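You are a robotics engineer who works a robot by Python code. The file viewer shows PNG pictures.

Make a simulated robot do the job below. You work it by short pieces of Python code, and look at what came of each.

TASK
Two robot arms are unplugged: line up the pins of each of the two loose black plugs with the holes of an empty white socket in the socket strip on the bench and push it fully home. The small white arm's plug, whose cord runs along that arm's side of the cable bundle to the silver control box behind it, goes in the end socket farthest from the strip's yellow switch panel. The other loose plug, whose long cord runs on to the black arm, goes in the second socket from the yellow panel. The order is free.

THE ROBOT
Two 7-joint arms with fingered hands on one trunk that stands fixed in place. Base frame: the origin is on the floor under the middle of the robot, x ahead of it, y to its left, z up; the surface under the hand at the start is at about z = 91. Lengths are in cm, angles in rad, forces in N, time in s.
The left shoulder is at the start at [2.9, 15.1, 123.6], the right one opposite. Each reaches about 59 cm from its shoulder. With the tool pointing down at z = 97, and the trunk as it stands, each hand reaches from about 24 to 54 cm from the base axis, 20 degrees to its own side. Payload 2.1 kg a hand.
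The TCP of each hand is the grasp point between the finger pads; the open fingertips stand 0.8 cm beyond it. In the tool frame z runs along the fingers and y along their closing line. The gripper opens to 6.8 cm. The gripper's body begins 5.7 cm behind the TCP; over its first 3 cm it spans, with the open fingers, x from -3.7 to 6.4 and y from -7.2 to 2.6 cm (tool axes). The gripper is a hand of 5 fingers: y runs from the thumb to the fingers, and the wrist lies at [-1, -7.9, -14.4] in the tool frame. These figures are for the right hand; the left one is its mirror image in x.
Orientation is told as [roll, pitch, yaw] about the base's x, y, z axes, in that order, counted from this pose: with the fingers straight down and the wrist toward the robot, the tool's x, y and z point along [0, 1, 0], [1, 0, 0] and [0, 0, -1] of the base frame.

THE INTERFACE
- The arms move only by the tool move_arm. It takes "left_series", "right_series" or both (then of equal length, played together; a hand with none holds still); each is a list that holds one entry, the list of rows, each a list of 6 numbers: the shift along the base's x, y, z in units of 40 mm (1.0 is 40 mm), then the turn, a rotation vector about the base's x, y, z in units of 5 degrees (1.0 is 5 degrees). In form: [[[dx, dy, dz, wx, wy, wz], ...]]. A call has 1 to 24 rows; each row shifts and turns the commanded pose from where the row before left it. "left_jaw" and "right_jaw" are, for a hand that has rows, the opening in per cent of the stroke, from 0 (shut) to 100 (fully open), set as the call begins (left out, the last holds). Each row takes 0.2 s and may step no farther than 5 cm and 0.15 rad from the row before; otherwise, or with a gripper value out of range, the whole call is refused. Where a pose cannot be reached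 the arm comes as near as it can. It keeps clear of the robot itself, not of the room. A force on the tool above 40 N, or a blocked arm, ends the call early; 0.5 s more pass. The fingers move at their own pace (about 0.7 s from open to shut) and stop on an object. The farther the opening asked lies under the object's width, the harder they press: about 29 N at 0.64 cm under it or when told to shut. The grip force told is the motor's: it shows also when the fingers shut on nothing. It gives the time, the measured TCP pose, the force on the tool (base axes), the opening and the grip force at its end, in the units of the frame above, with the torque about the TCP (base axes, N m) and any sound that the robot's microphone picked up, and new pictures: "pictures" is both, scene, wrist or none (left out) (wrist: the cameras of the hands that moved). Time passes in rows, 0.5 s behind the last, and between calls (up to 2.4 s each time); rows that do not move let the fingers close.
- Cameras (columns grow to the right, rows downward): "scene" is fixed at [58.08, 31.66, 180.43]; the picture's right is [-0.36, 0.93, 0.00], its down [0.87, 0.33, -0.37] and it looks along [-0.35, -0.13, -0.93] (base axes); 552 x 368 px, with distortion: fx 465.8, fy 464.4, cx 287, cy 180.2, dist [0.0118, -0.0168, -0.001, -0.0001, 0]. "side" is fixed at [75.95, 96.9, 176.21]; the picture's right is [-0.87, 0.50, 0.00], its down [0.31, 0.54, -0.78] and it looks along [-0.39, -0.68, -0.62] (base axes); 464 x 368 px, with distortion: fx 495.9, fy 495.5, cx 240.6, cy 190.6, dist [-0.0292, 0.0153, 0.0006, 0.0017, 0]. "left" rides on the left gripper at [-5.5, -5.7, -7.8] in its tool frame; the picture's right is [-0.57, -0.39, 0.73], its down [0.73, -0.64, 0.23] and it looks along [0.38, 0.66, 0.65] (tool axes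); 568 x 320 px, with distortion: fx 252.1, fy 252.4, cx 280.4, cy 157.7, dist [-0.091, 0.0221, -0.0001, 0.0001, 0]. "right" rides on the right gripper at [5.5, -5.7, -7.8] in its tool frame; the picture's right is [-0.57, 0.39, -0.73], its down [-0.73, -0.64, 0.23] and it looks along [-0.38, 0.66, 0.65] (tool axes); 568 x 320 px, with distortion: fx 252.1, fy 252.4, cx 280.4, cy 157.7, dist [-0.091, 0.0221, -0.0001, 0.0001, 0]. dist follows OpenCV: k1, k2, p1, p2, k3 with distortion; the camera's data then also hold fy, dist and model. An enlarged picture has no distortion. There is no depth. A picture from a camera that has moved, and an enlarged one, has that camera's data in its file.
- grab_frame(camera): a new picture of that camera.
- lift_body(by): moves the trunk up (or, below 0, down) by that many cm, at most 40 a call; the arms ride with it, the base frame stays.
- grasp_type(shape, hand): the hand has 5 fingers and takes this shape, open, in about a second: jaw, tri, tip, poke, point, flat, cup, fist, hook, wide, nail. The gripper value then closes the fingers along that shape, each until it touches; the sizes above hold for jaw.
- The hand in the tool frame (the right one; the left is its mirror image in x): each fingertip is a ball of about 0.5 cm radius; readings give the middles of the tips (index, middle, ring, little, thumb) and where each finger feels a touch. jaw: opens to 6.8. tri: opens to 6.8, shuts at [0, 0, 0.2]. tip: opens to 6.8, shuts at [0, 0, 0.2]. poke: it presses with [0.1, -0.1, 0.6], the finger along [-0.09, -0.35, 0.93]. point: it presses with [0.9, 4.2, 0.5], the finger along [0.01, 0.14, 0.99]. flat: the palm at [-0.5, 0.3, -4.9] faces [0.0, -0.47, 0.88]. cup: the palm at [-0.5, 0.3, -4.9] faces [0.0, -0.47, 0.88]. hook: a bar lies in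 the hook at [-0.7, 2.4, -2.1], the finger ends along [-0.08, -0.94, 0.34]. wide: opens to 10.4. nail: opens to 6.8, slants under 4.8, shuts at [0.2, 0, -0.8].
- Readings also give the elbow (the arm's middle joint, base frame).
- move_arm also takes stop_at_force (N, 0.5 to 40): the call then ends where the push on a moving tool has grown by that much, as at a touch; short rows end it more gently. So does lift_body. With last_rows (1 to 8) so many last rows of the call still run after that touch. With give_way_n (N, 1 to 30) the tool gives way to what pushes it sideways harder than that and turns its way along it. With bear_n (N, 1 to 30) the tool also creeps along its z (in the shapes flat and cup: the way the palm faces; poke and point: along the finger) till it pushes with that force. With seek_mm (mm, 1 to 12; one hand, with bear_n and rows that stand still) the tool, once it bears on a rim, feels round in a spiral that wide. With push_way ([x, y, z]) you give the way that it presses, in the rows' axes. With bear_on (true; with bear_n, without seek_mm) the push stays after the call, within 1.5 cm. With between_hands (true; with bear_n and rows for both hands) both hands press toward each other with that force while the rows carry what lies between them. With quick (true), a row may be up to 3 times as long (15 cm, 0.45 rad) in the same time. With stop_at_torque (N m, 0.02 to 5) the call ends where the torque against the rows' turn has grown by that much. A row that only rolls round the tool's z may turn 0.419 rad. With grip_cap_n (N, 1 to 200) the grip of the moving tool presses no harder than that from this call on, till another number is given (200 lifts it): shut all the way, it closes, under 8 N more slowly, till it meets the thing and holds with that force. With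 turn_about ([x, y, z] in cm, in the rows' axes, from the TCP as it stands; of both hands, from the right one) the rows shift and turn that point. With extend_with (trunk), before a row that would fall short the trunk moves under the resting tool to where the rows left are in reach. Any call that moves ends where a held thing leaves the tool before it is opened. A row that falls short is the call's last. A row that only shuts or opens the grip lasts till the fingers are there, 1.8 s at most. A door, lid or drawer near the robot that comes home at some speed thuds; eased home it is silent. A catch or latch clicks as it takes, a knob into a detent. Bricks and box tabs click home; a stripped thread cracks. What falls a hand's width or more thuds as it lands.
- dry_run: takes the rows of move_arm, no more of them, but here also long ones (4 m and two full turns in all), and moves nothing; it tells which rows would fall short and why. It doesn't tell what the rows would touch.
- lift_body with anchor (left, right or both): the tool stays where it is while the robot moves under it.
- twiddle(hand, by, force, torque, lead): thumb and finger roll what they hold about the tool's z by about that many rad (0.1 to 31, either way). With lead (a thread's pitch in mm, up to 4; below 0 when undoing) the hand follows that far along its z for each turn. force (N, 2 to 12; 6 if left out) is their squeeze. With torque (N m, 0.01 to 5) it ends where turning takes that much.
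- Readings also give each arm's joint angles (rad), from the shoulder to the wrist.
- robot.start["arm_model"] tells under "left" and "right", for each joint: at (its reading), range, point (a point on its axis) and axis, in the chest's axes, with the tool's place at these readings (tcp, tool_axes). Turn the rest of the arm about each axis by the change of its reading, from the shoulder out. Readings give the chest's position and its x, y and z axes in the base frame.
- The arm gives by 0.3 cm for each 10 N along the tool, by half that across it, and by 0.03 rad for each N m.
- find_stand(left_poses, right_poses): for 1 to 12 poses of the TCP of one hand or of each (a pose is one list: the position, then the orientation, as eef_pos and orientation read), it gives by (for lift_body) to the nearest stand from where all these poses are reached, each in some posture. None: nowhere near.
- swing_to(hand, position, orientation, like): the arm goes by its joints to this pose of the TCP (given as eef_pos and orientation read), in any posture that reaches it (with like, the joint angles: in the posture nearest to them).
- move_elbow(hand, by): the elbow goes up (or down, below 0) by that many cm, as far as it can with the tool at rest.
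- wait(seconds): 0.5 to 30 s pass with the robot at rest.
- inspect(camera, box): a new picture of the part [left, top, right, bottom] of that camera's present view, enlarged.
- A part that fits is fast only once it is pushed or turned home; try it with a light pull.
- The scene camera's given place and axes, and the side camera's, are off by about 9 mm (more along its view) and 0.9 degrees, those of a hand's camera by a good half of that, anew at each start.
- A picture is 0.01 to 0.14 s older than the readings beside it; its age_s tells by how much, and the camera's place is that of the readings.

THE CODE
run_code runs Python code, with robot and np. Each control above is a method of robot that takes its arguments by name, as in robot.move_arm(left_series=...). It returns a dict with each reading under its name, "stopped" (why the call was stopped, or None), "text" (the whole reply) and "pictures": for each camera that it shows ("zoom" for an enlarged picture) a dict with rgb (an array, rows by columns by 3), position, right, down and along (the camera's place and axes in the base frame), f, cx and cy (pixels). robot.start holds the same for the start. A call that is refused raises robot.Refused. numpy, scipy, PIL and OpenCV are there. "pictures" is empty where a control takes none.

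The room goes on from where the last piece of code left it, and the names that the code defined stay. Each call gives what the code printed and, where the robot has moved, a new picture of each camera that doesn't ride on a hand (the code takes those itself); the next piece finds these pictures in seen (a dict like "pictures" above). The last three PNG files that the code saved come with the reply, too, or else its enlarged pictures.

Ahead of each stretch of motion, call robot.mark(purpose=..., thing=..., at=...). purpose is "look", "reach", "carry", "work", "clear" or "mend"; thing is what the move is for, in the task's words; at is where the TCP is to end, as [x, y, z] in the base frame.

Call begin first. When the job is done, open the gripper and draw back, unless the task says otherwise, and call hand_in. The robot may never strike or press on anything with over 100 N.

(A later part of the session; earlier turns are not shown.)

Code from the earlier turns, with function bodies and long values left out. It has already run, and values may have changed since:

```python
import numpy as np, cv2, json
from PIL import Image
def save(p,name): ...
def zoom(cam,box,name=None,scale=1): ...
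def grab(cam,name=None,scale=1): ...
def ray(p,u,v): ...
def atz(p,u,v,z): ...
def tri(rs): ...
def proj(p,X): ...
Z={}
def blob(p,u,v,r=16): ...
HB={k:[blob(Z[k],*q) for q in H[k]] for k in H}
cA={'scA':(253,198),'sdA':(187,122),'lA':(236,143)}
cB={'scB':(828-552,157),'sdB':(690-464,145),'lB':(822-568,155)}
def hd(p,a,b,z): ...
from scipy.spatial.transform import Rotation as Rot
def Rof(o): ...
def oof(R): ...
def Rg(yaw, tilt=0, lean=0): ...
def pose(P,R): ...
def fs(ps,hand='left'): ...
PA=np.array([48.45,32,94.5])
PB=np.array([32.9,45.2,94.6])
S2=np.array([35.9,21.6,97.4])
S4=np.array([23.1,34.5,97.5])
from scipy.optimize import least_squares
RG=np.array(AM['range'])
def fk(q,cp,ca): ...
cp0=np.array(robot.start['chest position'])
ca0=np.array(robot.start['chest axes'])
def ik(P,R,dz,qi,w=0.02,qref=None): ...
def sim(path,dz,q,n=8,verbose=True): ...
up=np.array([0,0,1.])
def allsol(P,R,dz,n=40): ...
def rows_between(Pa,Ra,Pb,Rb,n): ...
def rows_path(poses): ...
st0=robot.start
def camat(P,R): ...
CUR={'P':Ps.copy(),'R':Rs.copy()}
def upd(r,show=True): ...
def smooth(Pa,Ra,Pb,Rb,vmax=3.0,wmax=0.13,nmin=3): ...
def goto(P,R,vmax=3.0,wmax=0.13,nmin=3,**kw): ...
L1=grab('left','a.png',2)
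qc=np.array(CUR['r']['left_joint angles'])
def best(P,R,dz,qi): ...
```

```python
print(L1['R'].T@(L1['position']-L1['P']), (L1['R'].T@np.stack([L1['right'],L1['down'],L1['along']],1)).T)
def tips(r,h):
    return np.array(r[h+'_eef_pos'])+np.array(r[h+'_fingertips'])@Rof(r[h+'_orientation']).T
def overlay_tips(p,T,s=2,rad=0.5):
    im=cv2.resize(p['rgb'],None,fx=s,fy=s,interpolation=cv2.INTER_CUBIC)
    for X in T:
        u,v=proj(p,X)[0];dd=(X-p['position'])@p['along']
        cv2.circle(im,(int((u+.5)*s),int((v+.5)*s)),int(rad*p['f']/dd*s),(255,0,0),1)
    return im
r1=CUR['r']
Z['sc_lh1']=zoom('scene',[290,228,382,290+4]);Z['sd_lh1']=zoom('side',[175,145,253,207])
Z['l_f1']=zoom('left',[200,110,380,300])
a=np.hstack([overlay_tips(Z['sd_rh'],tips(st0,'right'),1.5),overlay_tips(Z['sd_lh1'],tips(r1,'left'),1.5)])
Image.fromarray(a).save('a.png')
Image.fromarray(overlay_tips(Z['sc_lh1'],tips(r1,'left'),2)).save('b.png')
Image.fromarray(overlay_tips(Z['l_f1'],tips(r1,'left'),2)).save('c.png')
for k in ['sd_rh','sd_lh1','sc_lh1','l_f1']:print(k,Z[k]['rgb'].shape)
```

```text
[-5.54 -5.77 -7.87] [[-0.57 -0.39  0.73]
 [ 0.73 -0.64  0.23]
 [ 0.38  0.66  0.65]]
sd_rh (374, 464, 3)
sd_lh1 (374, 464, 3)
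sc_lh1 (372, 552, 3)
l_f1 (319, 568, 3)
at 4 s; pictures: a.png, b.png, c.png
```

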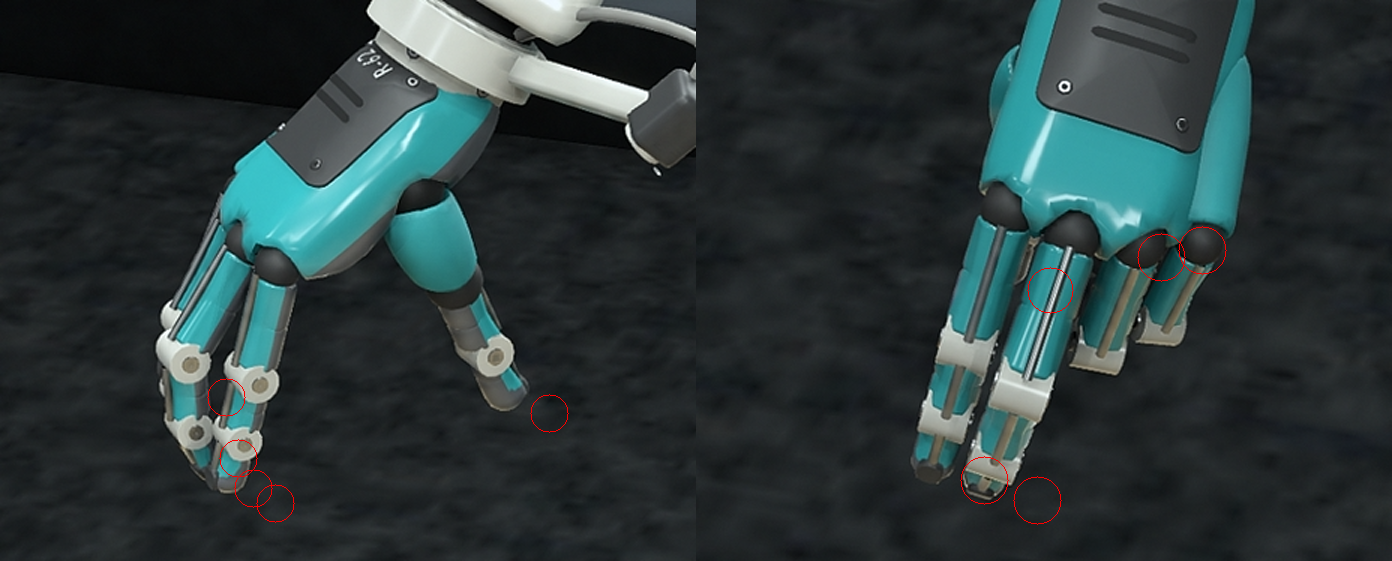

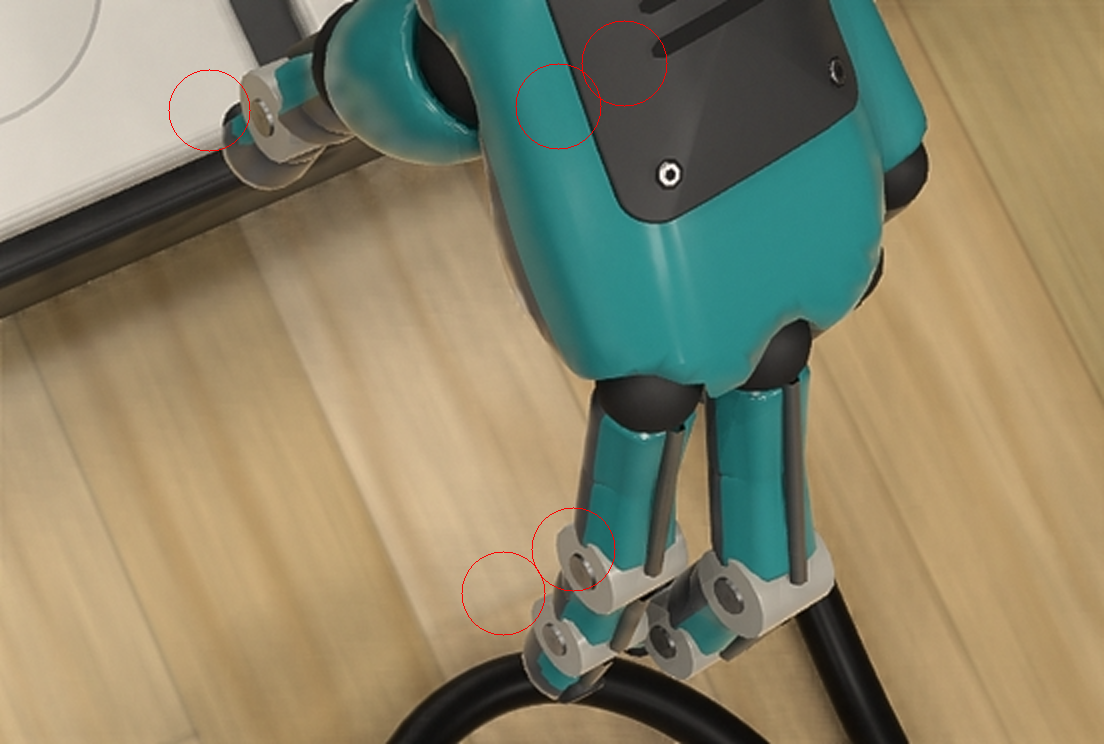

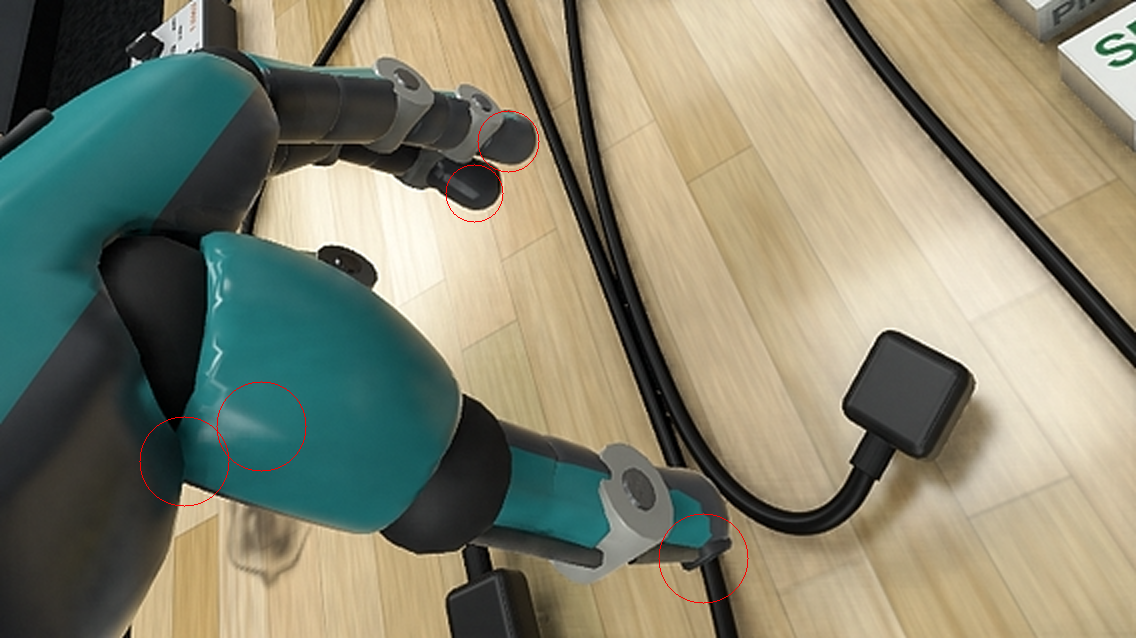

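```python
from scipy.ndimage import map_coordinates, gaussian_filter
# ---------- views
V={}
def addview(k,cam,pose=None):
    V[k]=dict(p=Z[k],cam=cam,pose=pose,g=gaussian_filter(Z[k]['rgb'].astype(float).mean(2),0.7))
for k in Z:
    if k.startswith('sc'):addview(k,'scene')
    elif k.startswith('sd'):addview(k,'side')
    elif k=='r1':addview(k,'right','r0')
    elif k in('lA1','lB1','l_f1'):addview(k,'left','p1')
    else:addview(k,'left','p0')
PAR={};SIG={};PRI={}
def addpar(n,v,s,prior=None):
    PAR[n]=np.array(v,float);SIG[n]=np.broadcast_to(np.array(s,float),PAR[n].shape).copy();PRI[n]=PAR[n].copy() if prior is None else np.array(prior,float)
addpar('scene',np.zeros(6),[.5,.5,.9,.009,.009,.009]);addpar('side',np.zeros(6),[.5,.5,.9,.009,.009,.009])
addpar('left',np.zeros(6),[.3,.3,.4,.006,.006,.006]);addpar('right',np.zeros(6),[.3,.3,.4,.006,.006,.006])
for n in('p0','p1','r0'):addpar(n,np.zeros(6),[.05,.05,.05,.002,.002,.002])
addpar('strip',[35.9,21.6,96.1,np.radians(45),9.1,1.9,2.5],[5,5,5,1,1,.02,1])  # socket-2 centre, cord heading, pitch, hole spacing, ring radius
addpar('A',[48.45,32,94.3,0,0,np.radians(168)],[5,5,5,.3,.3,1]);addpar('B',[32.9,45.2,94.4,0,0,np.radians(45)],[5,5,5,.3,.3,1])
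addpar('dim',[1.8,1.65,1.25,.45],[1,1,1,.3])
addpar('scr',[-1,2,-7,2,2,-7],[9]*6)
def cam(k,par):
    v=V[k];p=v['p'];M=np.stack([p['right'],p['down'],p['along']],1)
    U,_,Wt=np.linalg.svd(M);M=U@Wt;o=np.array(p['position'],float)
    if v['pose']:
        c=par[v['pose']];o=o+M@c[:3];M=M@Rot.from_rotvec(c[3:]).as_matrix()
    c=par[v['cam']];o=o+M@c[:3];M=M@Rot.from_rotvec(c[3:]).as_matrix()
    q=dict(p);q.update(position=o,right=M[:,0],down=M[:,1],along=M[:,2]);return q
def rays(q,uv):
    uv=np.atleast_2d(uv);d=np.outer((uv[:,0]-q['cx'])/q['f'],q['right'])+np.outer((uv[:,1]-q['cy'])/q['f'],q['down'])+q['along']
    return q['position'],d/np.linalg.norm(d,axis=1)[:,None]
def sock(par,i):
    s=par['strip'];e=np.array([-np.sin(s[3]),np.cos(s[3]),0]);return s[:3]+(i-2)*s[4]*e,e,np.array([np.cos(s[3]),np.sin(s[3]),0])
def hole(par,i,j):
    c,e,_=sock(par,i);return c+(j-.5)*par['strip'][5]*e
def bodypose(par,n):
    b=par[n];return b[:3],Rot.from_euler('xyz',b[3:6]).as_matrix()
SG=np.array([[a,b,c] for a in(-1,1) for b in(-1,1) for c in(-1,1)],float)
EDG=[(i,j) for i in range(8) for j in range(i) if np.abs(SG[i]-SG[j]).sum()==2]
def raybox(o,d,c,R,dim):
    o=(o-c)@R;d=d@R;h=dim[:3]-dim[3];t0=-(d@o)
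    lo=t0-4;hi=t0+4
    def sd(t):
        q=np.abs(o+d*t[:,None])-h;return np.linalg.norm(np.maximum(q,0),axis=1)+np.minimum(q.max(1),0)
    for _ in range(34):
        m1=lo+(hi-lo)*.382;m2=lo+(hi-lo)*.618;k=sd(m1)<sd(m2);hi=np.where(k,m2,hi);lo=np.where(k,lo,m1)
    return sd((lo+hi)/2)-dim[3]
ii=np.arange(400)+.5;ph=np.arccos(1-2*ii/400);th=np.pi*(1+5**.5)*ii;SPH=np.stack([np.cos(th)*np.sin(ph),np.sin(th)*np.sin(ph),np.cos(ph)],1)
def outline(q,c,R,dim,n=90):
    pts=(SG[:,None,:]*(dim[:3]-dim[3])+SPH[None]*dim[3]).reshape(-1,3)@R.T+c
    uv=proj(q,pts);h=cv2.convexHull(uv.astype(np.float32))[:,0].astype(float);h=np.vstack([h,h[:1]])
    s=np.r_[0,np.cumsum(np.linalg.norm(np.diff(h,axis=0),axis=1))];t=np.linspace(0,s[-1],n,endpoint=False)
    P=np.stack([np.interp(t,s,h[:,0]),np.interp(t,s,h[:,1])],1);T=np.roll(P,-1,0)-np.roll(P,1,0);N=np.stack([T[:,1],-T[:,0]],1);N/=np.linalg.norm(N,axis=1)[:,None]
    N*=np.sign(((P-P.mean(0))*N).sum(1))[:,None];return P,N
def findedges(k,P,N,w,thr=5,mask=None,dark=110):
    g=V[k]['g'];t=np.arange(-w-3,w+3.01,.25);out=[]
    for p,n in zip(P,N):
        xy=p+np.outer(t,n)
        if xy.min()<1 or xy[:,0].max()>g.shape[1]-2 or xy[:,1].max()>g.shape[0]-2:continue
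        f=map_coordinates(g,[xy[:,1],xy[:,0]],order=1);dg=(f[8:]-f[:-8])/2;tt=t[4:-4];i=np.argmax(dg[8:-8])+8
        if dg[i]<thr or i in(8,len(dg)-9) or f[max(i-6,0)]>dark:continue
        ww=np.clip(dg[i-6:i+7]-dg[i]*.5,0,None);e=p+n*(ww@tt[i-6:i+7])/ww.sum()
        if mask is not None and mask(e):continue
        out.append(e)
    return np.array(out).reshape(-1,2)
def cordmask(q,c,R,dim):
    pts=np.array([c+R@[x,0,0] for x in np.linspace(dim[0],dim[0]+2.2,8)]);uv=proj(q,pts);r=0.8*q['f']/((c-q['position'])@q['along'])
    return lambda e:np.linalg.norm(uv-e,axis=1).min()<r
PTS=[]   # (view, function of par -> 3D, uv, sigma cm)
for k in HB:
    for j in range(2):PTS.append((k,(lambda par,i=int(k[-1]),j=j:hole(par,i,j)),HB[k][j],.015))
def fixed(X):return lambda par:X
TR=tips(st0,'right');TL1=tips(r1,'left');TL0=tips(st0,'left')
for k,X,uv in [('sd_rh',TR[0],(152,316)),('sd_rh',TR[4],(335,259)),('sd_lh1',TL1[0],(157,307)),('sd_lh1',TL1[1],(193,320)),('sc_lh1',TL1[4],(133,74)),('sc_lh1',TL1[0],(282,330)),('l_f1',TL1[0],(254,69)),('l_f1',TL1[1],(237,92)),('l_f1',TL1[4],(343,256)),('sc_rh',TR[4],(470,46)),('sc_rh',TR[0],(317,348)),('sc_lh',TL0[0],(726-552,260)),('sd_lh',TL0[4],(792-464,229))]:
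    PTS.append((k,fixed(X),uv,.12))
def scr(r,h,j):
    P=np.array(r[h+'_eef_pos']);R=Rof(r[h+'_orientation']);m=np.array([1 if h=='left' else -1,1,1])
    return lambda par:P+R@(par['scr'][3*j:3*j+3]*m)
for k,r,h,j,uv in [('sc_rh',st0,'right',0,(262,75)),('sc_rh',st0,'right',1,(160,35)),('sd_rh',st0,'right',0,(211,109)),('sc_lh',st0,'left',1,(395,8)),('sd_lh',st0,'left',1,(274,99)),('sd_lh1',r1,'left',0,(245,57)),('sd_lh1',r1,'left',1,(324,82.5)),('sc_lh1',r1,'left',0,(334,86.5)),('sc_lh1',r1,'left',1,(418,35))]:
    PTS.append((k,scr(r,h,j),uv,.07))
SIL={}  # (view, body) -> edge points
def resid(par,detail=False):
    C={};res=[];det={}
    def gc(k):
        if k not in C:C[k]=cam(k,par)
        return C[k]
    for n in par:res.append((par[n]-PRI[n])/SIG[n])
    for k,fn,uv,s in PTS:
        q=gc(k);X=fn(par);e=(proj(q,X)[0]-uv)*((X-q['position'])@q['along'])/q['f'];res.append(e/s);det.setdefault(k,[]).append(e)
    for (k,b),uv in SIL.items():
        if len(uv)==0:continue
        o,d=rays(gc(k),uv);c,R=bodypose(par,b);e=raybox(o,d,c,R,par['dim']);res.append(e/.06);det[(k,b)]=(len(e),round(e.mean(),3),round(e.std(),3))
    return det if detail else np.concatenate(res)
def solve(names=None):
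    names=names or list(PAR);x0=np.concatenate([PAR[n] for n in names]);sc=np.concatenate([np.minimum(SIG[n],.3) for n in names])
    def un(x):
        par=dict(PAR);i=0
        for n in names:par[n]=x[i:i+len(PAR[n])];i+=len(PAR[n])
        return par
    s=least_squares(lambda y:resid(un(x0+y*sc)),np.zeros(len(x0)),loss='soft_l1',f_scale=1.5,diff_step=None,max_nfev=25,jac=lambda y:numjac(lambda z:resid(un(x0+z*sc)),y))
    PAR.update(un(x0+s.x*sc));sd=np.sqrt(np.diag(np.linalg.inv(s.jac.T@s.jac)))*sc;i=0;SD={}
    for n in names:SD[n]=sd[i:i+len(PAR[n])];i+=len(PAR[n])
    return SD
def numjac(f,y,h=2e-3):
    f0=f(y);J=np.empty((len(f0),len(y)))
    for i in range(len(y)):
        z=y.copy();z[i]+=h;J[:,i]=(f(z)-f0)/h
    return J
SD=solve(['scene','side','left','right','p0','p1','strip','scr'])
np.set_printoptions(precision=3)
for n in SD:print(n,PAR[n],SD[n])
for k,v in resid(PAR,True).items():print(k,np.array(v).round(2).tolist())
for c in (dict(cA,lA1=(270,147)),cB):print(tri([ray(cam(k,PAR),*c[k]) for k in c]))
```

```text
scene [-0.113 -0.342  1.367  0.    -0.011 -0.01 ] [0.21  0.226 0.131 0.003 0.003 0.002]
side [ 0.247  0.106  0.434 -0.004  0.008 -0.   ] [0.294 0.29  0.254 0.003 0.003 0.002]
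left [ 0.086  0.081 -1.327  0.001  0.002  0.005] [0.126 0.112 0.141 0.004 0.005 0.003]
right [ 0.  0. -0. -0. -0.  0.] [0.3   0.3   0.4   0.006 0.006 0.006]
p0 [-0.032  0.002 -0.029  0.    -0.     0.001] [0.055 0.049 0.055 0.002 0.002 0.002]
p1 [ 0.033 -0.     0.002 -0.     0.001 -0.   ] [0.055 0.048 0.05  0.002 0.002 0.002]
strip [35.222 20.965 94.866  0.785  9.306  1.899  2.5  ] [0.098 0.102 0.144 0.002 0.024 0.009 1.   ]
scr [-0.403  0.44  -7.522  2.14   0.327 -7.44 ] [0.075 0.072 0.102 0.056 0.059 0.09 ]
sc2 [[0.0, 0.0], [-0.0, 0.0]]
sc4 [[-0.0, -0.0], [-0.0, 0.0]]
sd2 [[0.0, 0.0], [0.0, 0.0]]
sd4 [[-0.0, -0.0], [-0.0, 0.0]]
l2 [[0.0, -0.0], [-0.0, -0.0]]
l4 [[-0.0, 0.0], [-0.0, 0.0]]
sd_rh [[-0.07, 0.1], [-0.04, -0.0], [-0.05, -0.03]]
sd_lh1 [[0.09, -0.04], [0.06, -0.03], [0.0, -0.03], [0.07, -0.03]]
sc_lh1 [[0.07, 0.12], [0.05, -0.03], [0.0, 0.02], [0.01, -0.06]]
l_f1 [[-0.12, 0.01], [-0.06, 0.04], [-0.19, -0.16]]
sc_rh [[-0.09, 0.11], [0.05, 0.08], [0.05, 0.04], [-0.0, -0.05]]
sc_lh [[0.07, 0.19], [0.01, 0.03]]
sd_lh [[-0.09, 0.22], [-0.01, 0.01]]
(array([47.913, 31.566, 94.887]), [np.float64(0.10832372304812918), np.float64(0.08460360451686771), np.float64(0.021300856688344458), np.float64(0.1590901738866789)])
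(array([32.176, 45.006, 94.942]), [np.float64(0.032052287490657375), np.float64(0.022902187196264988), np.float64(0.015504837445075902)])
at 4 s; pictures: none, as the robot has not moved
```

```python
SIG['strip'][5]=.3
PAR['A'][:3]=[47.9,31.57,93.7];PAR['B'][:3]=[32.18,45.0,93.7]
EXTRA={('lB','B'):lambda e:(e[0]<200 and e[1]>150) or (e[0]<300 and e[1]>185 and e[1]>185+(e[0]-215)*0.2 and e[0]<275)}
def update_sil(pairs,w):
    for k,b in pairs:
        q=cam(k,PAR);c,R=bodypose(PAR,b);P,N=outline(q,c,R,PAR['dim'],70);m=cordmask(q,c,R,PAR['dim']);x=EXTRA.get((k,b),lambda e:False)
        wp=max(2.,w*q['f']/((c-q['position'])@q['along']))
        SIL[(k,b)]=findedges(k,P,N,wp,mask=lambda e:m(e) or x(e))
def showsil(k,b,s=1.0):
    im=cv2.resize(V[k]['p']['rgb'],None,fx=s,fy=s,interpolation=cv2.INTER_CUBIC);q=cam(k,PAR);c,R=bodypose(PAR,b);P,N=outline(q,c,R,PAR['dim'],120)
    cv2.polylines(im,[((P+.5)*s).astype(np.int32)],True,(0,255,0),1)
    for e in SIL.get((k,b),[]):cv2.circle(im,tuple(((e+.5)*s).astype(int)),1,(255,0,0),-1)
    for j in(-1,1):
        a=proj(q,np.array([c+R@[0,j*PAR['strip'][5]/2,-PAR['dim'][2]],c+R@[0,j*PAR['strip'][5]/2,-PAR['dim'][2]-1.8]]))
        cv2.line(im,tuple(((a[0]+.5)*s).astype(int)),tuple(((a[1]+.5)*s).astype(int)),(0,200,255),1)
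    return im
def sheet(ims,name,cols=2):
    h=max(i.shape[0] for i in ims);w=max(i.shape[1] for i in ims);rows=(len(ims)+cols-1)//cols
    S=np.zeros((h*rows,w*cols,3),np.uint8)
    for n,i in enumerate(ims):S[n//cols*h:n//cols*h+i.shape[0],n%cols*w:n%cols*w+i.shape[1]]=i
    Image.fromarray(S).save(name)
pairs=[('scA','A'),('sdA','A'),('lA','A'),('lA1','A'),('scB','B'),('sdB','B'),('lB','B'),('lB1','B')]
for w in(.4,.25):
    update_sil(pairs,w);solve(['A','B','dim'])
update_sil(pairs,.15);SD=solve()
for n in SD:print(n,PAR[n],SD[n])
print({k:v for k,v in resid(PAR,True).items() if isinstance(k,tuple)})
sheet([showsil(*p) for p in pairs[:4]],'a.png');sheet([showsil(*p) for p in pairs[4:]],'b.png')
```

```text
scene [-0.145 -0.272  1.512  0.    -0.01  -0.011] [0.145 0.17  0.113 0.002 0.002 0.001]
side [ 0.305  0.24   0.575 -0.003  0.007 -0.   ] [0.175 0.239 0.193 0.002 0.002 0.001]
left [-0.017  0.025 -1.264  0.     0.002  0.006] [0.086 0.085 0.075 0.002 0.003 0.002]
right [ 0.  0. -0.  0. -0.  0.] [0.3   0.3   0.4   0.006 0.006 0.006]
p0 [ 0.006 -0.009  0.003  0.    -0.    -0.   ] [0.047 0.047 0.046 0.002 0.002 0.002]
p1 [-0.007  0.01  -0.012 -0.     0.001  0.001] [0.046 0.047 0.046 0.002 0.002 0.002]
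r0 [-0.  0. -0. -0. -0.  0.] [0.05  0.05  0.05  0.002 0.002 0.002]
strip [35.303 21.011 94.907  0.785  9.288  1.897  2.5  ] [0.058 0.06  0.102 0.002 0.019 0.01  1.   ]
A [47.998 31.664 94.04  -0.022  0.068  2.924] [0.06  0.061 0.105 0.014 0.014 0.006]
B [32.382 45.063 94.057 -0.01  -0.013  0.789] [0.069 0.078 0.104 0.013 0.017 0.006]
dim [1.967 1.758 1.184 0.578] [0.01  0.008 0.02  0.028]
scr [-0.386  0.446 -7.402  2.095  0.378 -7.331] [0.068 0.067 0.096 0.05  0.057 0.086]
{('scA', 'A'): (62, np.float64(-0.001), np.float64(0.029)), ('sdA', 'A'): (62, np.float64(0.006), np.float64(0.009)), ('lA', 'A'): (62, np.float64(0.007), np.float64(0.014)), ('lA1', 'A'): (34, np.float64(-0.043), np.float64(0.066)), ('scB', 'B'): (58, np.float64(-0.004), np.float64(0.027)), ('sdB', 'B'): (62, np.float64(-0.004), np.float64(0.017)), ('lB', 'B'): (42, np.float64(0.004), np.float64(0.019)), ('lB1', 'B'): (41, np.float64(0.004), np.float64(0.019))}
at 4 s; pictures: a.png, b.png
```

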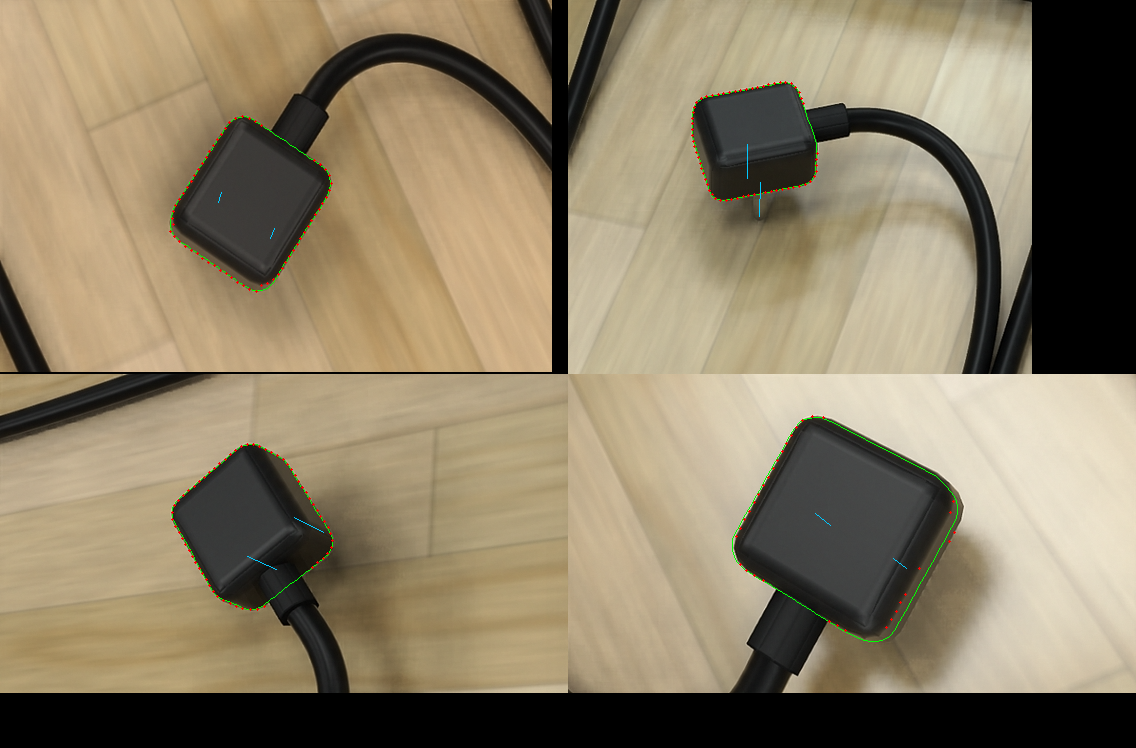

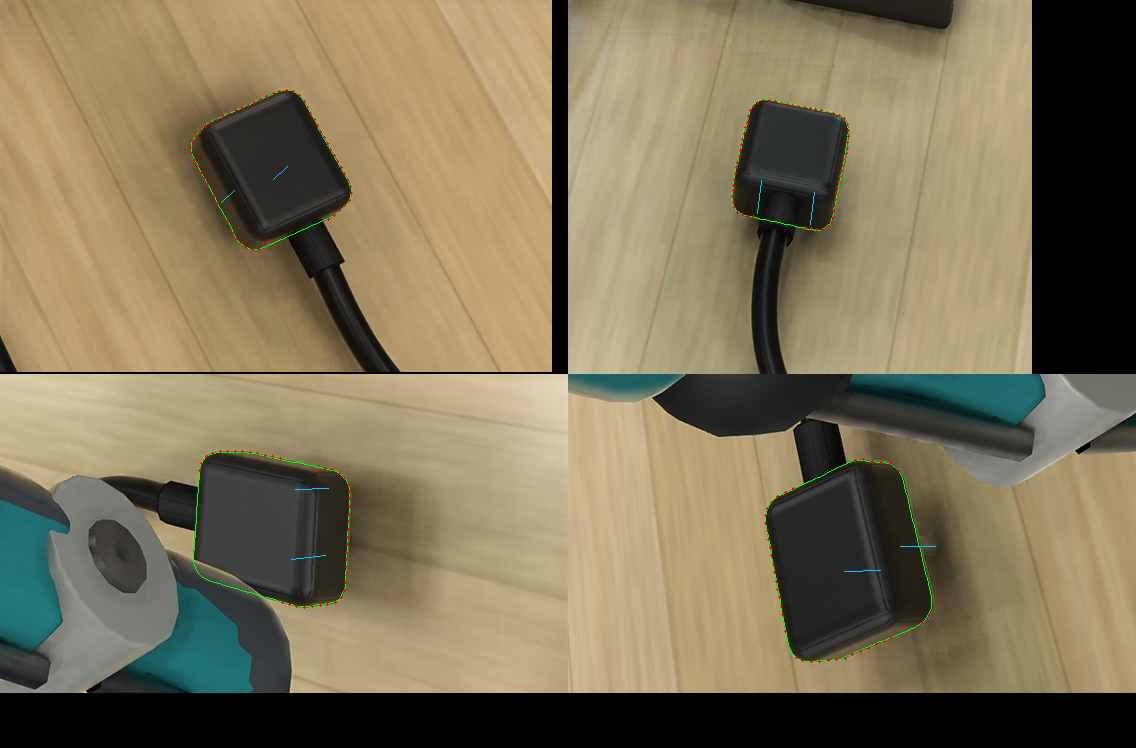

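```python
def findedges(k,P,N,w,thr=4,mask=None,dark=150):
    g=V[k]['g'];t=np.arange(-w-4,w+4.01,.25);out=[]
    for p,n in zip(P,N):
        xy=p+np.outer(t,n)
        if xy.min()<1 or xy[:,0].max()>g.shape[1]-2 or xy[:,1].max()>g.shape[0]-2:continue
        f=map_coordinates(g,[xy[:,1],xy[:,0]],order=1);dg=(f[8:]-f[:-8])/2;tt=t[4:-4]
        pk=[i for i in range(7,len(dg)-7) if dg[i]>=dg[i-1] and dg[i]>dg[i+1] and dg[i]>max(thr,.45*dg.max()) and f[max(i-6,0)]<dark]
        if not pk:continue
        i=pk[-1]
        ww=np.clip(dg[i-6:i+7]-dg[i]*.5,0,None);e=p+n*(ww@tt[i-6:i+7])/ww.sum()
        if mask is not None and mask(e):continue
        out.append(e)
    return np.array(out).reshape(-1,2)
update_sil(pairs,.22);solve();update_sil(pairs,.12);SD=solve()
for n in SD:print(n,PAR[n],SD[n])
print({k:v for k,v in resid(PAR,True).items() if isinstance(k,tuple)})
sheet([showsil(*p) for p in pairs[:4]],'a.png')
PA=PAR['A'][:3].copy();yA=np.degrees(PAR['A'][5])-90
S2=sock(PAR,2)[0]+[0,0,1.7];S4=sock(PAR,4)[0]+[0,0,1.7];PB=PAR['B'][:3]+[0,0,.4]
d=20*up;tA=-28
path=[(CUR['P'],CUR['R']),(PA+4.5*up+d,Rg(yA,tA)),(PA+.4*up+d,Rg(yA,tA)),(PA+6*up+d,Rg(yA,tA)),((PA+S2)/2+6*up+d,Rg(16,tA)),(S2+4*up+d,Rg(-45,tA)),(S2+d,Rg(-45,tA)),(S2+7*up+d,Rg(-45,tA)),(PB+7*up+d,Rg(-45,22)),(PB+d,Rg(-45,22)),(PB+6*up+d,Rg(-45,22)),(S4+4*up+d,Rg(-45,22)),(S4+d,Rg(-45,22))]
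r=robot.dry_run(left_series=[rows_path(path)]);print(r['text'])
```

```text
scene [-0.191 -0.384  1.52  -0.002 -0.009 -0.01 ] [0.144 0.167 0.114 0.002 0.002 0.001]
side [ 0.29   0.079  0.564 -0.004  0.007  0.001] [0.175 0.231 0.192 0.002 0.002 0.001]
left [ 0.009  0.062 -1.2    0.002  0.     0.006] [0.085 0.083 0.075 0.002 0.003 0.002]
right [-0. -0.  0. -0.  0.  0.] [0.3   0.3   0.4   0.006 0.006 0.006]
p0 [-0.011 -0.014 -0.046  0.    -0.     0.   ] [0.047 0.047 0.054 0.002 0.002 0.002]
p1 [ 0.011  0.016  0.034 -0.     0.     0.   ] [0.046 0.047 0.05  0.002 0.002 0.002]
r0 [-0.  0. -0.  0. -0.  0.] [0.05  0.05  0.05  0.002 0.002 0.002]
strip [35.358 21.051 94.934  0.785  9.284  1.896  2.5  ] [0.057 0.059 0.101 0.002 0.019 0.01  1.   ]
A [48.056 31.693 94.103  0.     0.087  2.931] [0.059 0.06  0.102 0.016 0.013 0.006]
B [32.453 45.094 94.106 -0.016 -0.014  0.793] [0.067 0.077 0.101 0.013 0.015 0.006]
dim [1.969 1.77  1.178 0.589] [0.009 0.007 0.018 0.024]
scr [-0.406  0.442 -7.425  2.083  0.375 -7.339] [0.068 0.067 0.095 0.049 0.057 0.084]
{('scA', 'A'): (62, np.float64(0.001), np.float64(0.01)), ('sdA', 'A'): (62, np.float64(0.001), np.float64(0.009)), ('lA', 'A'): (62, np.float64(0.003), np.float64(0.008)), ('lA1', 'A'): (62, np.float64(0.006), np.float64(0.02)), ('scB', 'B'): (62, np.float64(-0.009), np.float64(0.026)), ('sdB', 'B'): (62, np.float64(-0.007), np.float64(0.016)), ('lB', 'B'): (47, np.float64(0.004), np.float64(0.009)), ('lB1', 'B'): (63, np.float64(-0.001), np.float64(0.018))}
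every row is in reach
left fingertips at the last pose, as now bent (base frame): [[24.2, 31.6, 116.3], [24.9, 32.3, 116.7], [21.9, 34.7, 120.8], [22.2, 35.0, 121.5], [19.7, 36.6, 116.6]]
at 4 s; pictures: scene, side, a.png
```

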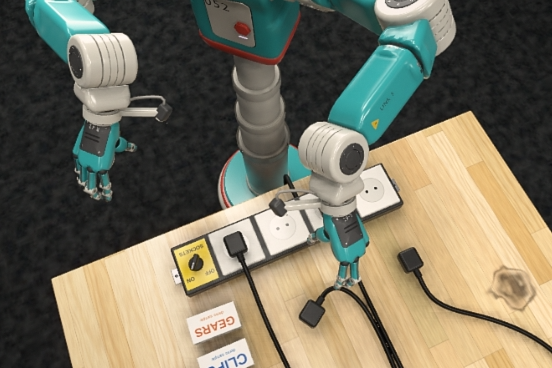

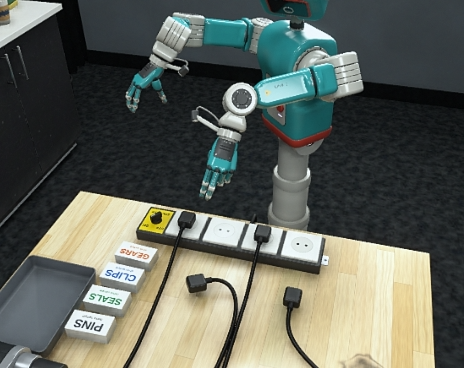

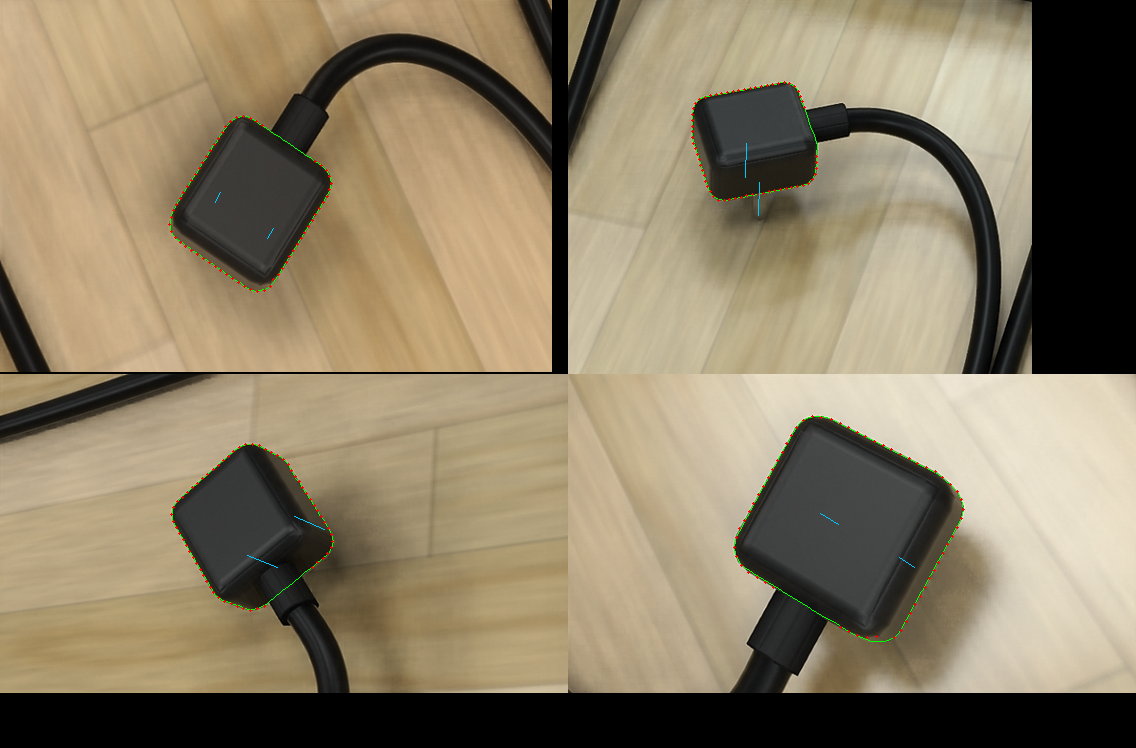

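```python
cA_,RA_=bodypose(PAR,'A')
GA=cA_+RA_@np.array([0.05,0,.25]);RGA=Rg(yA,-28)
robot.mark(purpose='reach',thing="the black arm's loose plug",at=[float(x) for x in GA])
r=upd(robot.lift_body(by=-20),False);print(r['stopped'],r['left_eef_pos'],r['right_eef_pos'])
r=goto(GA+[-.4,0,3.0],RGA,left_jaw=80)
r2=r
L2=grab('left','a.png',2)
```

```text
None [43.8, 31.17, 99.09] [43.14, 0.57, 100.94]
t: 8.6
left_eef_pos: [47.52, 31.71, 97.24]
left_orientation: [-0.49, 0.0, 1.358]
left_wrist_force: [-0.4, 0.5, -0.3]
left_ft_torque: [0.01, 0.04, 0.0]
left_gripper_width: 5.53
left_grip_force: 0.0
left_shape: tri
left_fingertips: [[-0.52, 3.22, 0.33], [0.59, 3.08, 0.28], [1.62, -0.5, -3.68], [2.33, -0.5, -4.11], [-0.03, -3.31, 0.18]]
left_joint angles: [-0.668, 2.389, 0.557, 1.417, 1.37, -1.042, 2.157]
left_elbow: [17.94, 29.45, 113.73]
left joints allow a turn about the tool's z of: [2.269, -0.698]
trunk travel left (down, up): [-27.5, 62.9]
chest position: [3.23, 0.19, 103.54]
chest axes: [[0.9919, -0.0002, -0.1266], [0.0, 1.0, -0.0014], [0.1266, 0.0014, 0.9919]]
at 9 s; pictures: scene, side, a.png
```

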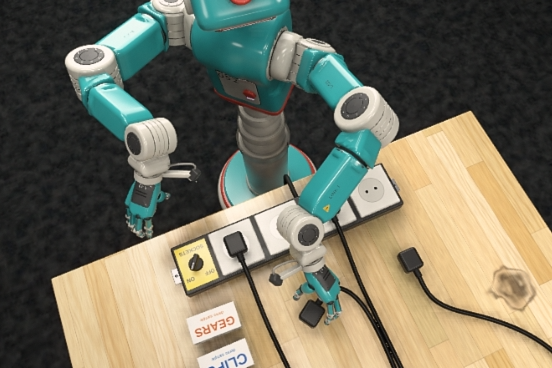

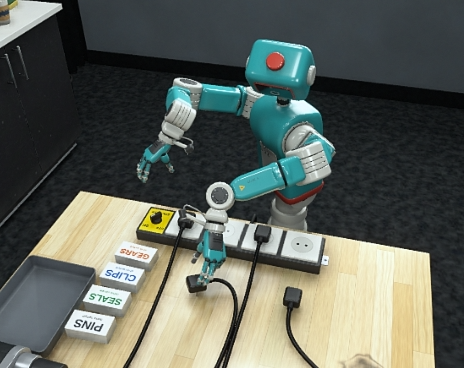

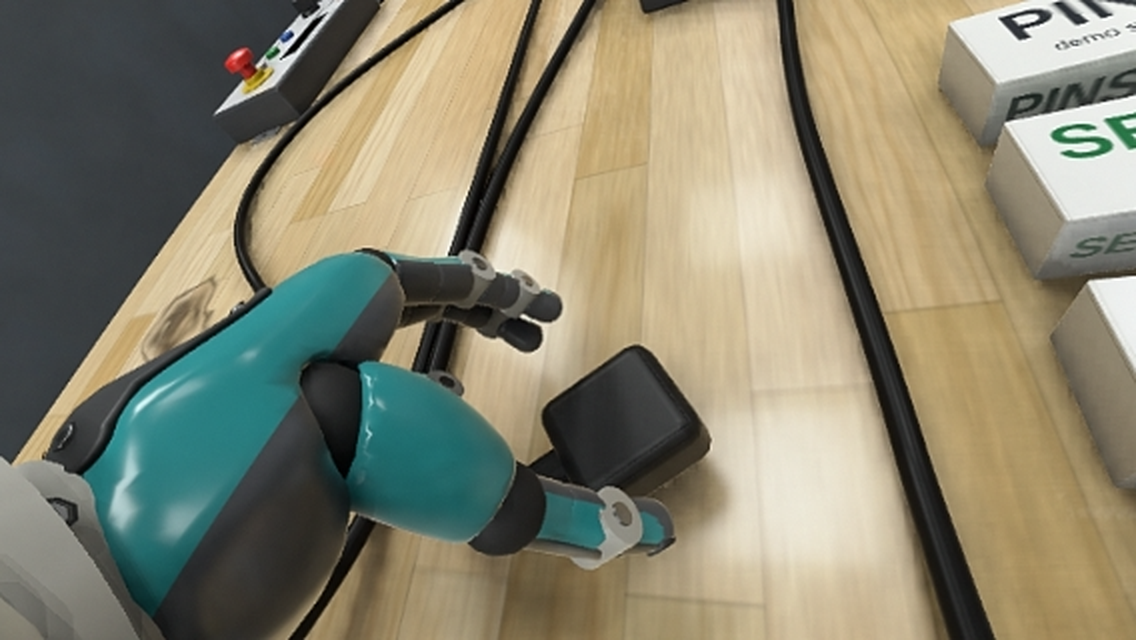

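```python
Z['lA2']=zoom('left',[245,160,395,260]);addpar('p2',np.zeros(6),[.05,.05,.05,.002,.002,.002]);addview('lA2','left','p2')
Z['scA2']=zoom('scene',[270,270,362,332]);addview('scA2','scene')
Z['sdA2']=zoom('side',[165,240,243,302]);addview('sdA2','side')
SIL[('lA2','A')]=np.zeros((0,2))
T2=tips(r2,'left')
a=showsil('lA2','A',2)
b=np.hstack([overlay_tips(cam('scA2',PAR),T2[[0,1,4]],1)[:372],overlay_tips(cam('sdA2',PAR),T2[[0,1,4]],1)[:372]])
Image.fromarray(a).save('a.png');Image.fromarray(b).save('b.png')
```

```text
at 9 s; pictures: a.png, b.png
```

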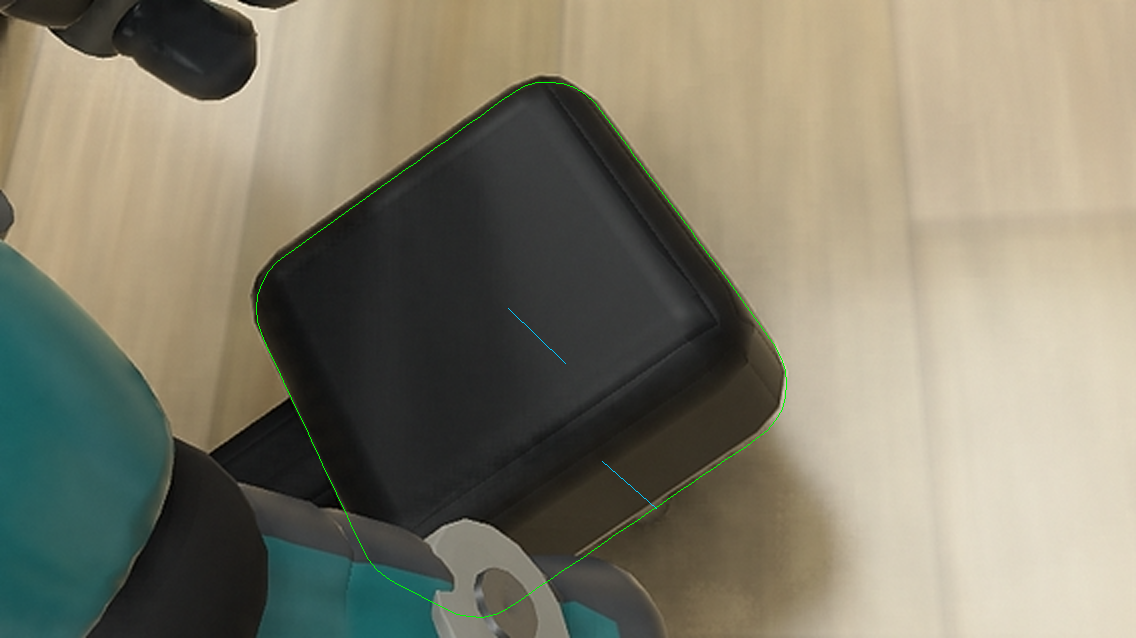

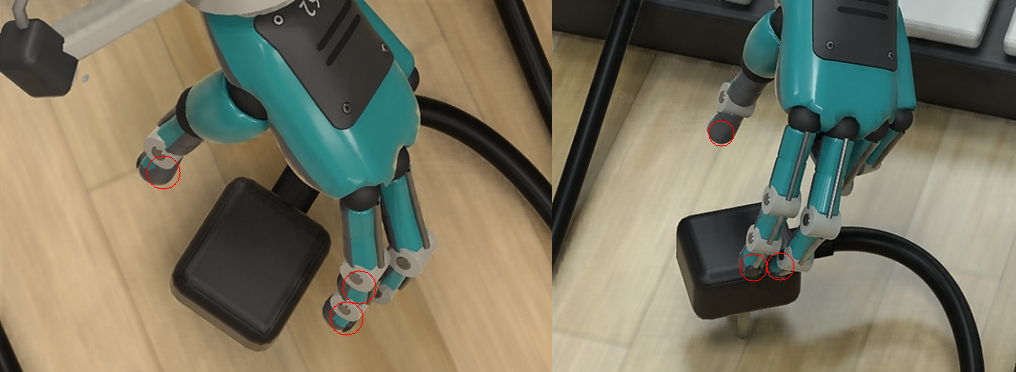

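```python
def polymask(poly):
    poly=np.array(poly,np.float32);return lambda e:cv2.pointPolygonTest(poly,(float(e[0]),float(e[1])),False)>=0
EXTRA[('lA2','A')]=polymask([(90,185),(150,185),(200,240),(300,262),(340,320),(90,320)])
update_sil([('lA2','A')],.12)
for k,j,uv in [('scA2',0,(347,107.5)),('scA2',1,(384,47)),('sdA2',0,(830-552,45)),('sdA2',1,(890-552,56))]:PTS.append((k,scr(r2,'left',j),uv,.07))
SD=solve()
for n in['left','strip','A','B','dim','p2']:print(n,PAR[n],SD[n])
cA_,RA_=bodypose(PAR,'A');yA=np.degrees(PAR['A'][5])-90
GA=cA_+RA_@np.array([0.05,0,.25]);RGA=Rg(yA,-28);print(GA,yA)
r=goto(GA,RGA,vmax=1.0,nmin=4,left_jaw=72)
```

```text
left [ 0.043  0.076 -1.193  0.003 -0.002  0.007] [0.069 0.069 0.066 0.002 0.002 0.002]
strip [35.382 21.12  94.869  0.784  9.3    1.899  2.5  ] [0.048 0.043 0.085 0.002 0.014 0.009 1.   ]
A [48.108 31.77  94.074 -0.004  0.085  2.93 ] [0.044 0.042 0.085 0.015 0.011 0.005]
B [32.491 45.21  94.077 -0.017 -0.017  0.792] [0.057 0.05  0.088 0.013 0.015 0.006]
dim [1.973 1.774 1.181 0.592] [0.008 0.007 0.018 0.023]
p2 [ 0.015 -0.007  0.012  0.     0.    -0.   ] [0.043 0.044 0.046 0.002 0.002 0.002]
[48.038 31.784 94.319] 77.85082249787214
t: 9.6
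left_eef_pos: [48.05, 31.63, 94.37]
left_orientation: [-0.49, 0.0, 1.358]
left_wrist_force: [0.8, 0.2, -0.4]
left_ft_torque: [0.0, 0.03, -0.02]
left_gripper_width: 4.75
left_grip_force: 0.1
left_shape: tri
left_fingertips: [[-0.48, 2.84, 0.17], [0.66, 2.91, 0.34], [1.62, -0.5, -3.68], [2.33, -0.5, -4.11], [0.02, -2.99, 0.27]]
left_joint angles: [-0.754, 2.398, 0.545, 1.408, 1.316, -0.979, 2.232]
left_elbow: [18.99, 28.86, 112.74]
left joints allow a turn about the tool's z of: [2.269, -0.698]
trunk travel left (down, up): [-27.5, 62.9]
chest position: [3.25, 0.19, 103.54]
chest axes: [[0.9919, -0.0002, -0.1268], [0.0, 1.0, -0.0014], [0.1268, 0.0014, 0.9919]]
at 10 s; pictures: scene, side
```

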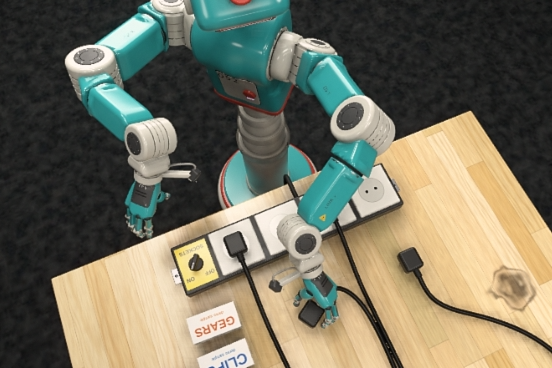

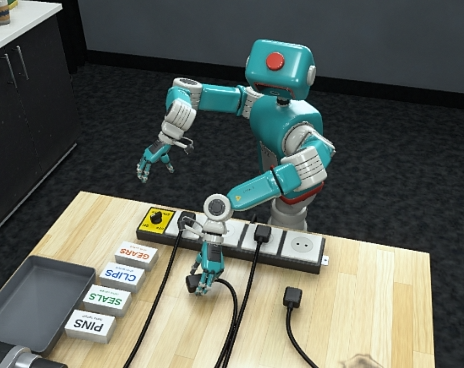

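```python
def hp(p):
    M=np.stack([p['right'],p['down'],p['along']],1);return p['position'],M
r=upd(robot.move_arm(left_series=[[[0]*6]*2],left_jaw=0));r3=r
Z['lA3']=zoom('left',[205,130,375,270],'a.png',2)
Z['scA3']=zoom('scene',[270,270,362,332]);Z['sdA3']=zoom('side',[165,250,243,312])
sheet([Z['scA3']['rgb'],Z['sdA3']['rgb']],'b.png')
print(CUR['R'].T@(Z['lA3']['position']-CUR['P']), r2['left_eef_pos'], Rof(r2['left_orientation']).T@(Z['lA2']['position']-np.array(r2['left_eef_pos'])))
```

```text
t: 11.3
left_eef_pos: [48.06, 31.64, 94.37]
left_orientation: [-0.49, 0.0, 1.358]
left_wrist_force: [-0.9, -0.2, -0.4]
left_mean force: [-0.05, 0.04, 0.05]
left_ft_torque: [-0.01, -0.01, -0.01]
left_gripper_width: 2.7
left_grip_force: 28.7
left_shape: tri
left_fingertips: [[-0.69, 1.81, 0.33], [0.5, 1.88, 0.25], [1.69, -0.46, -4.04], [2.42, -0.41, -4.5], [0.08, -2.1, 0.21]]
left_touch: [[-0.7, 1.68, 0.33], [0.51, 1.79, 0.16], -, -, [-0.01, -1.9, 0.22]]
left_joint angles: [-0.754, 2.398, 0.545, 1.408, 1.316, -0.979, 2.234]
left_elbow: [18.99, 28.86, 112.74]
left joints allow a turn about the tool's z of: [2.269, -0.698]
trunk travel left (down, up): [-27.5, 62.9]
chest position: [3.26, 0.19, 103.54]
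chest axes: [[0.9919, -0.0002, -0.1269], [0.0, 1.0, -0.0015], [0.1269, 0.0015, 0.9919]]
[-5.493 -5.743 -7.814] [47.52, 31.71, 97.24] [-5.524 -5.952 -7.82 ]
at 11 s; pictures: scene, side, a.png, b.png
```

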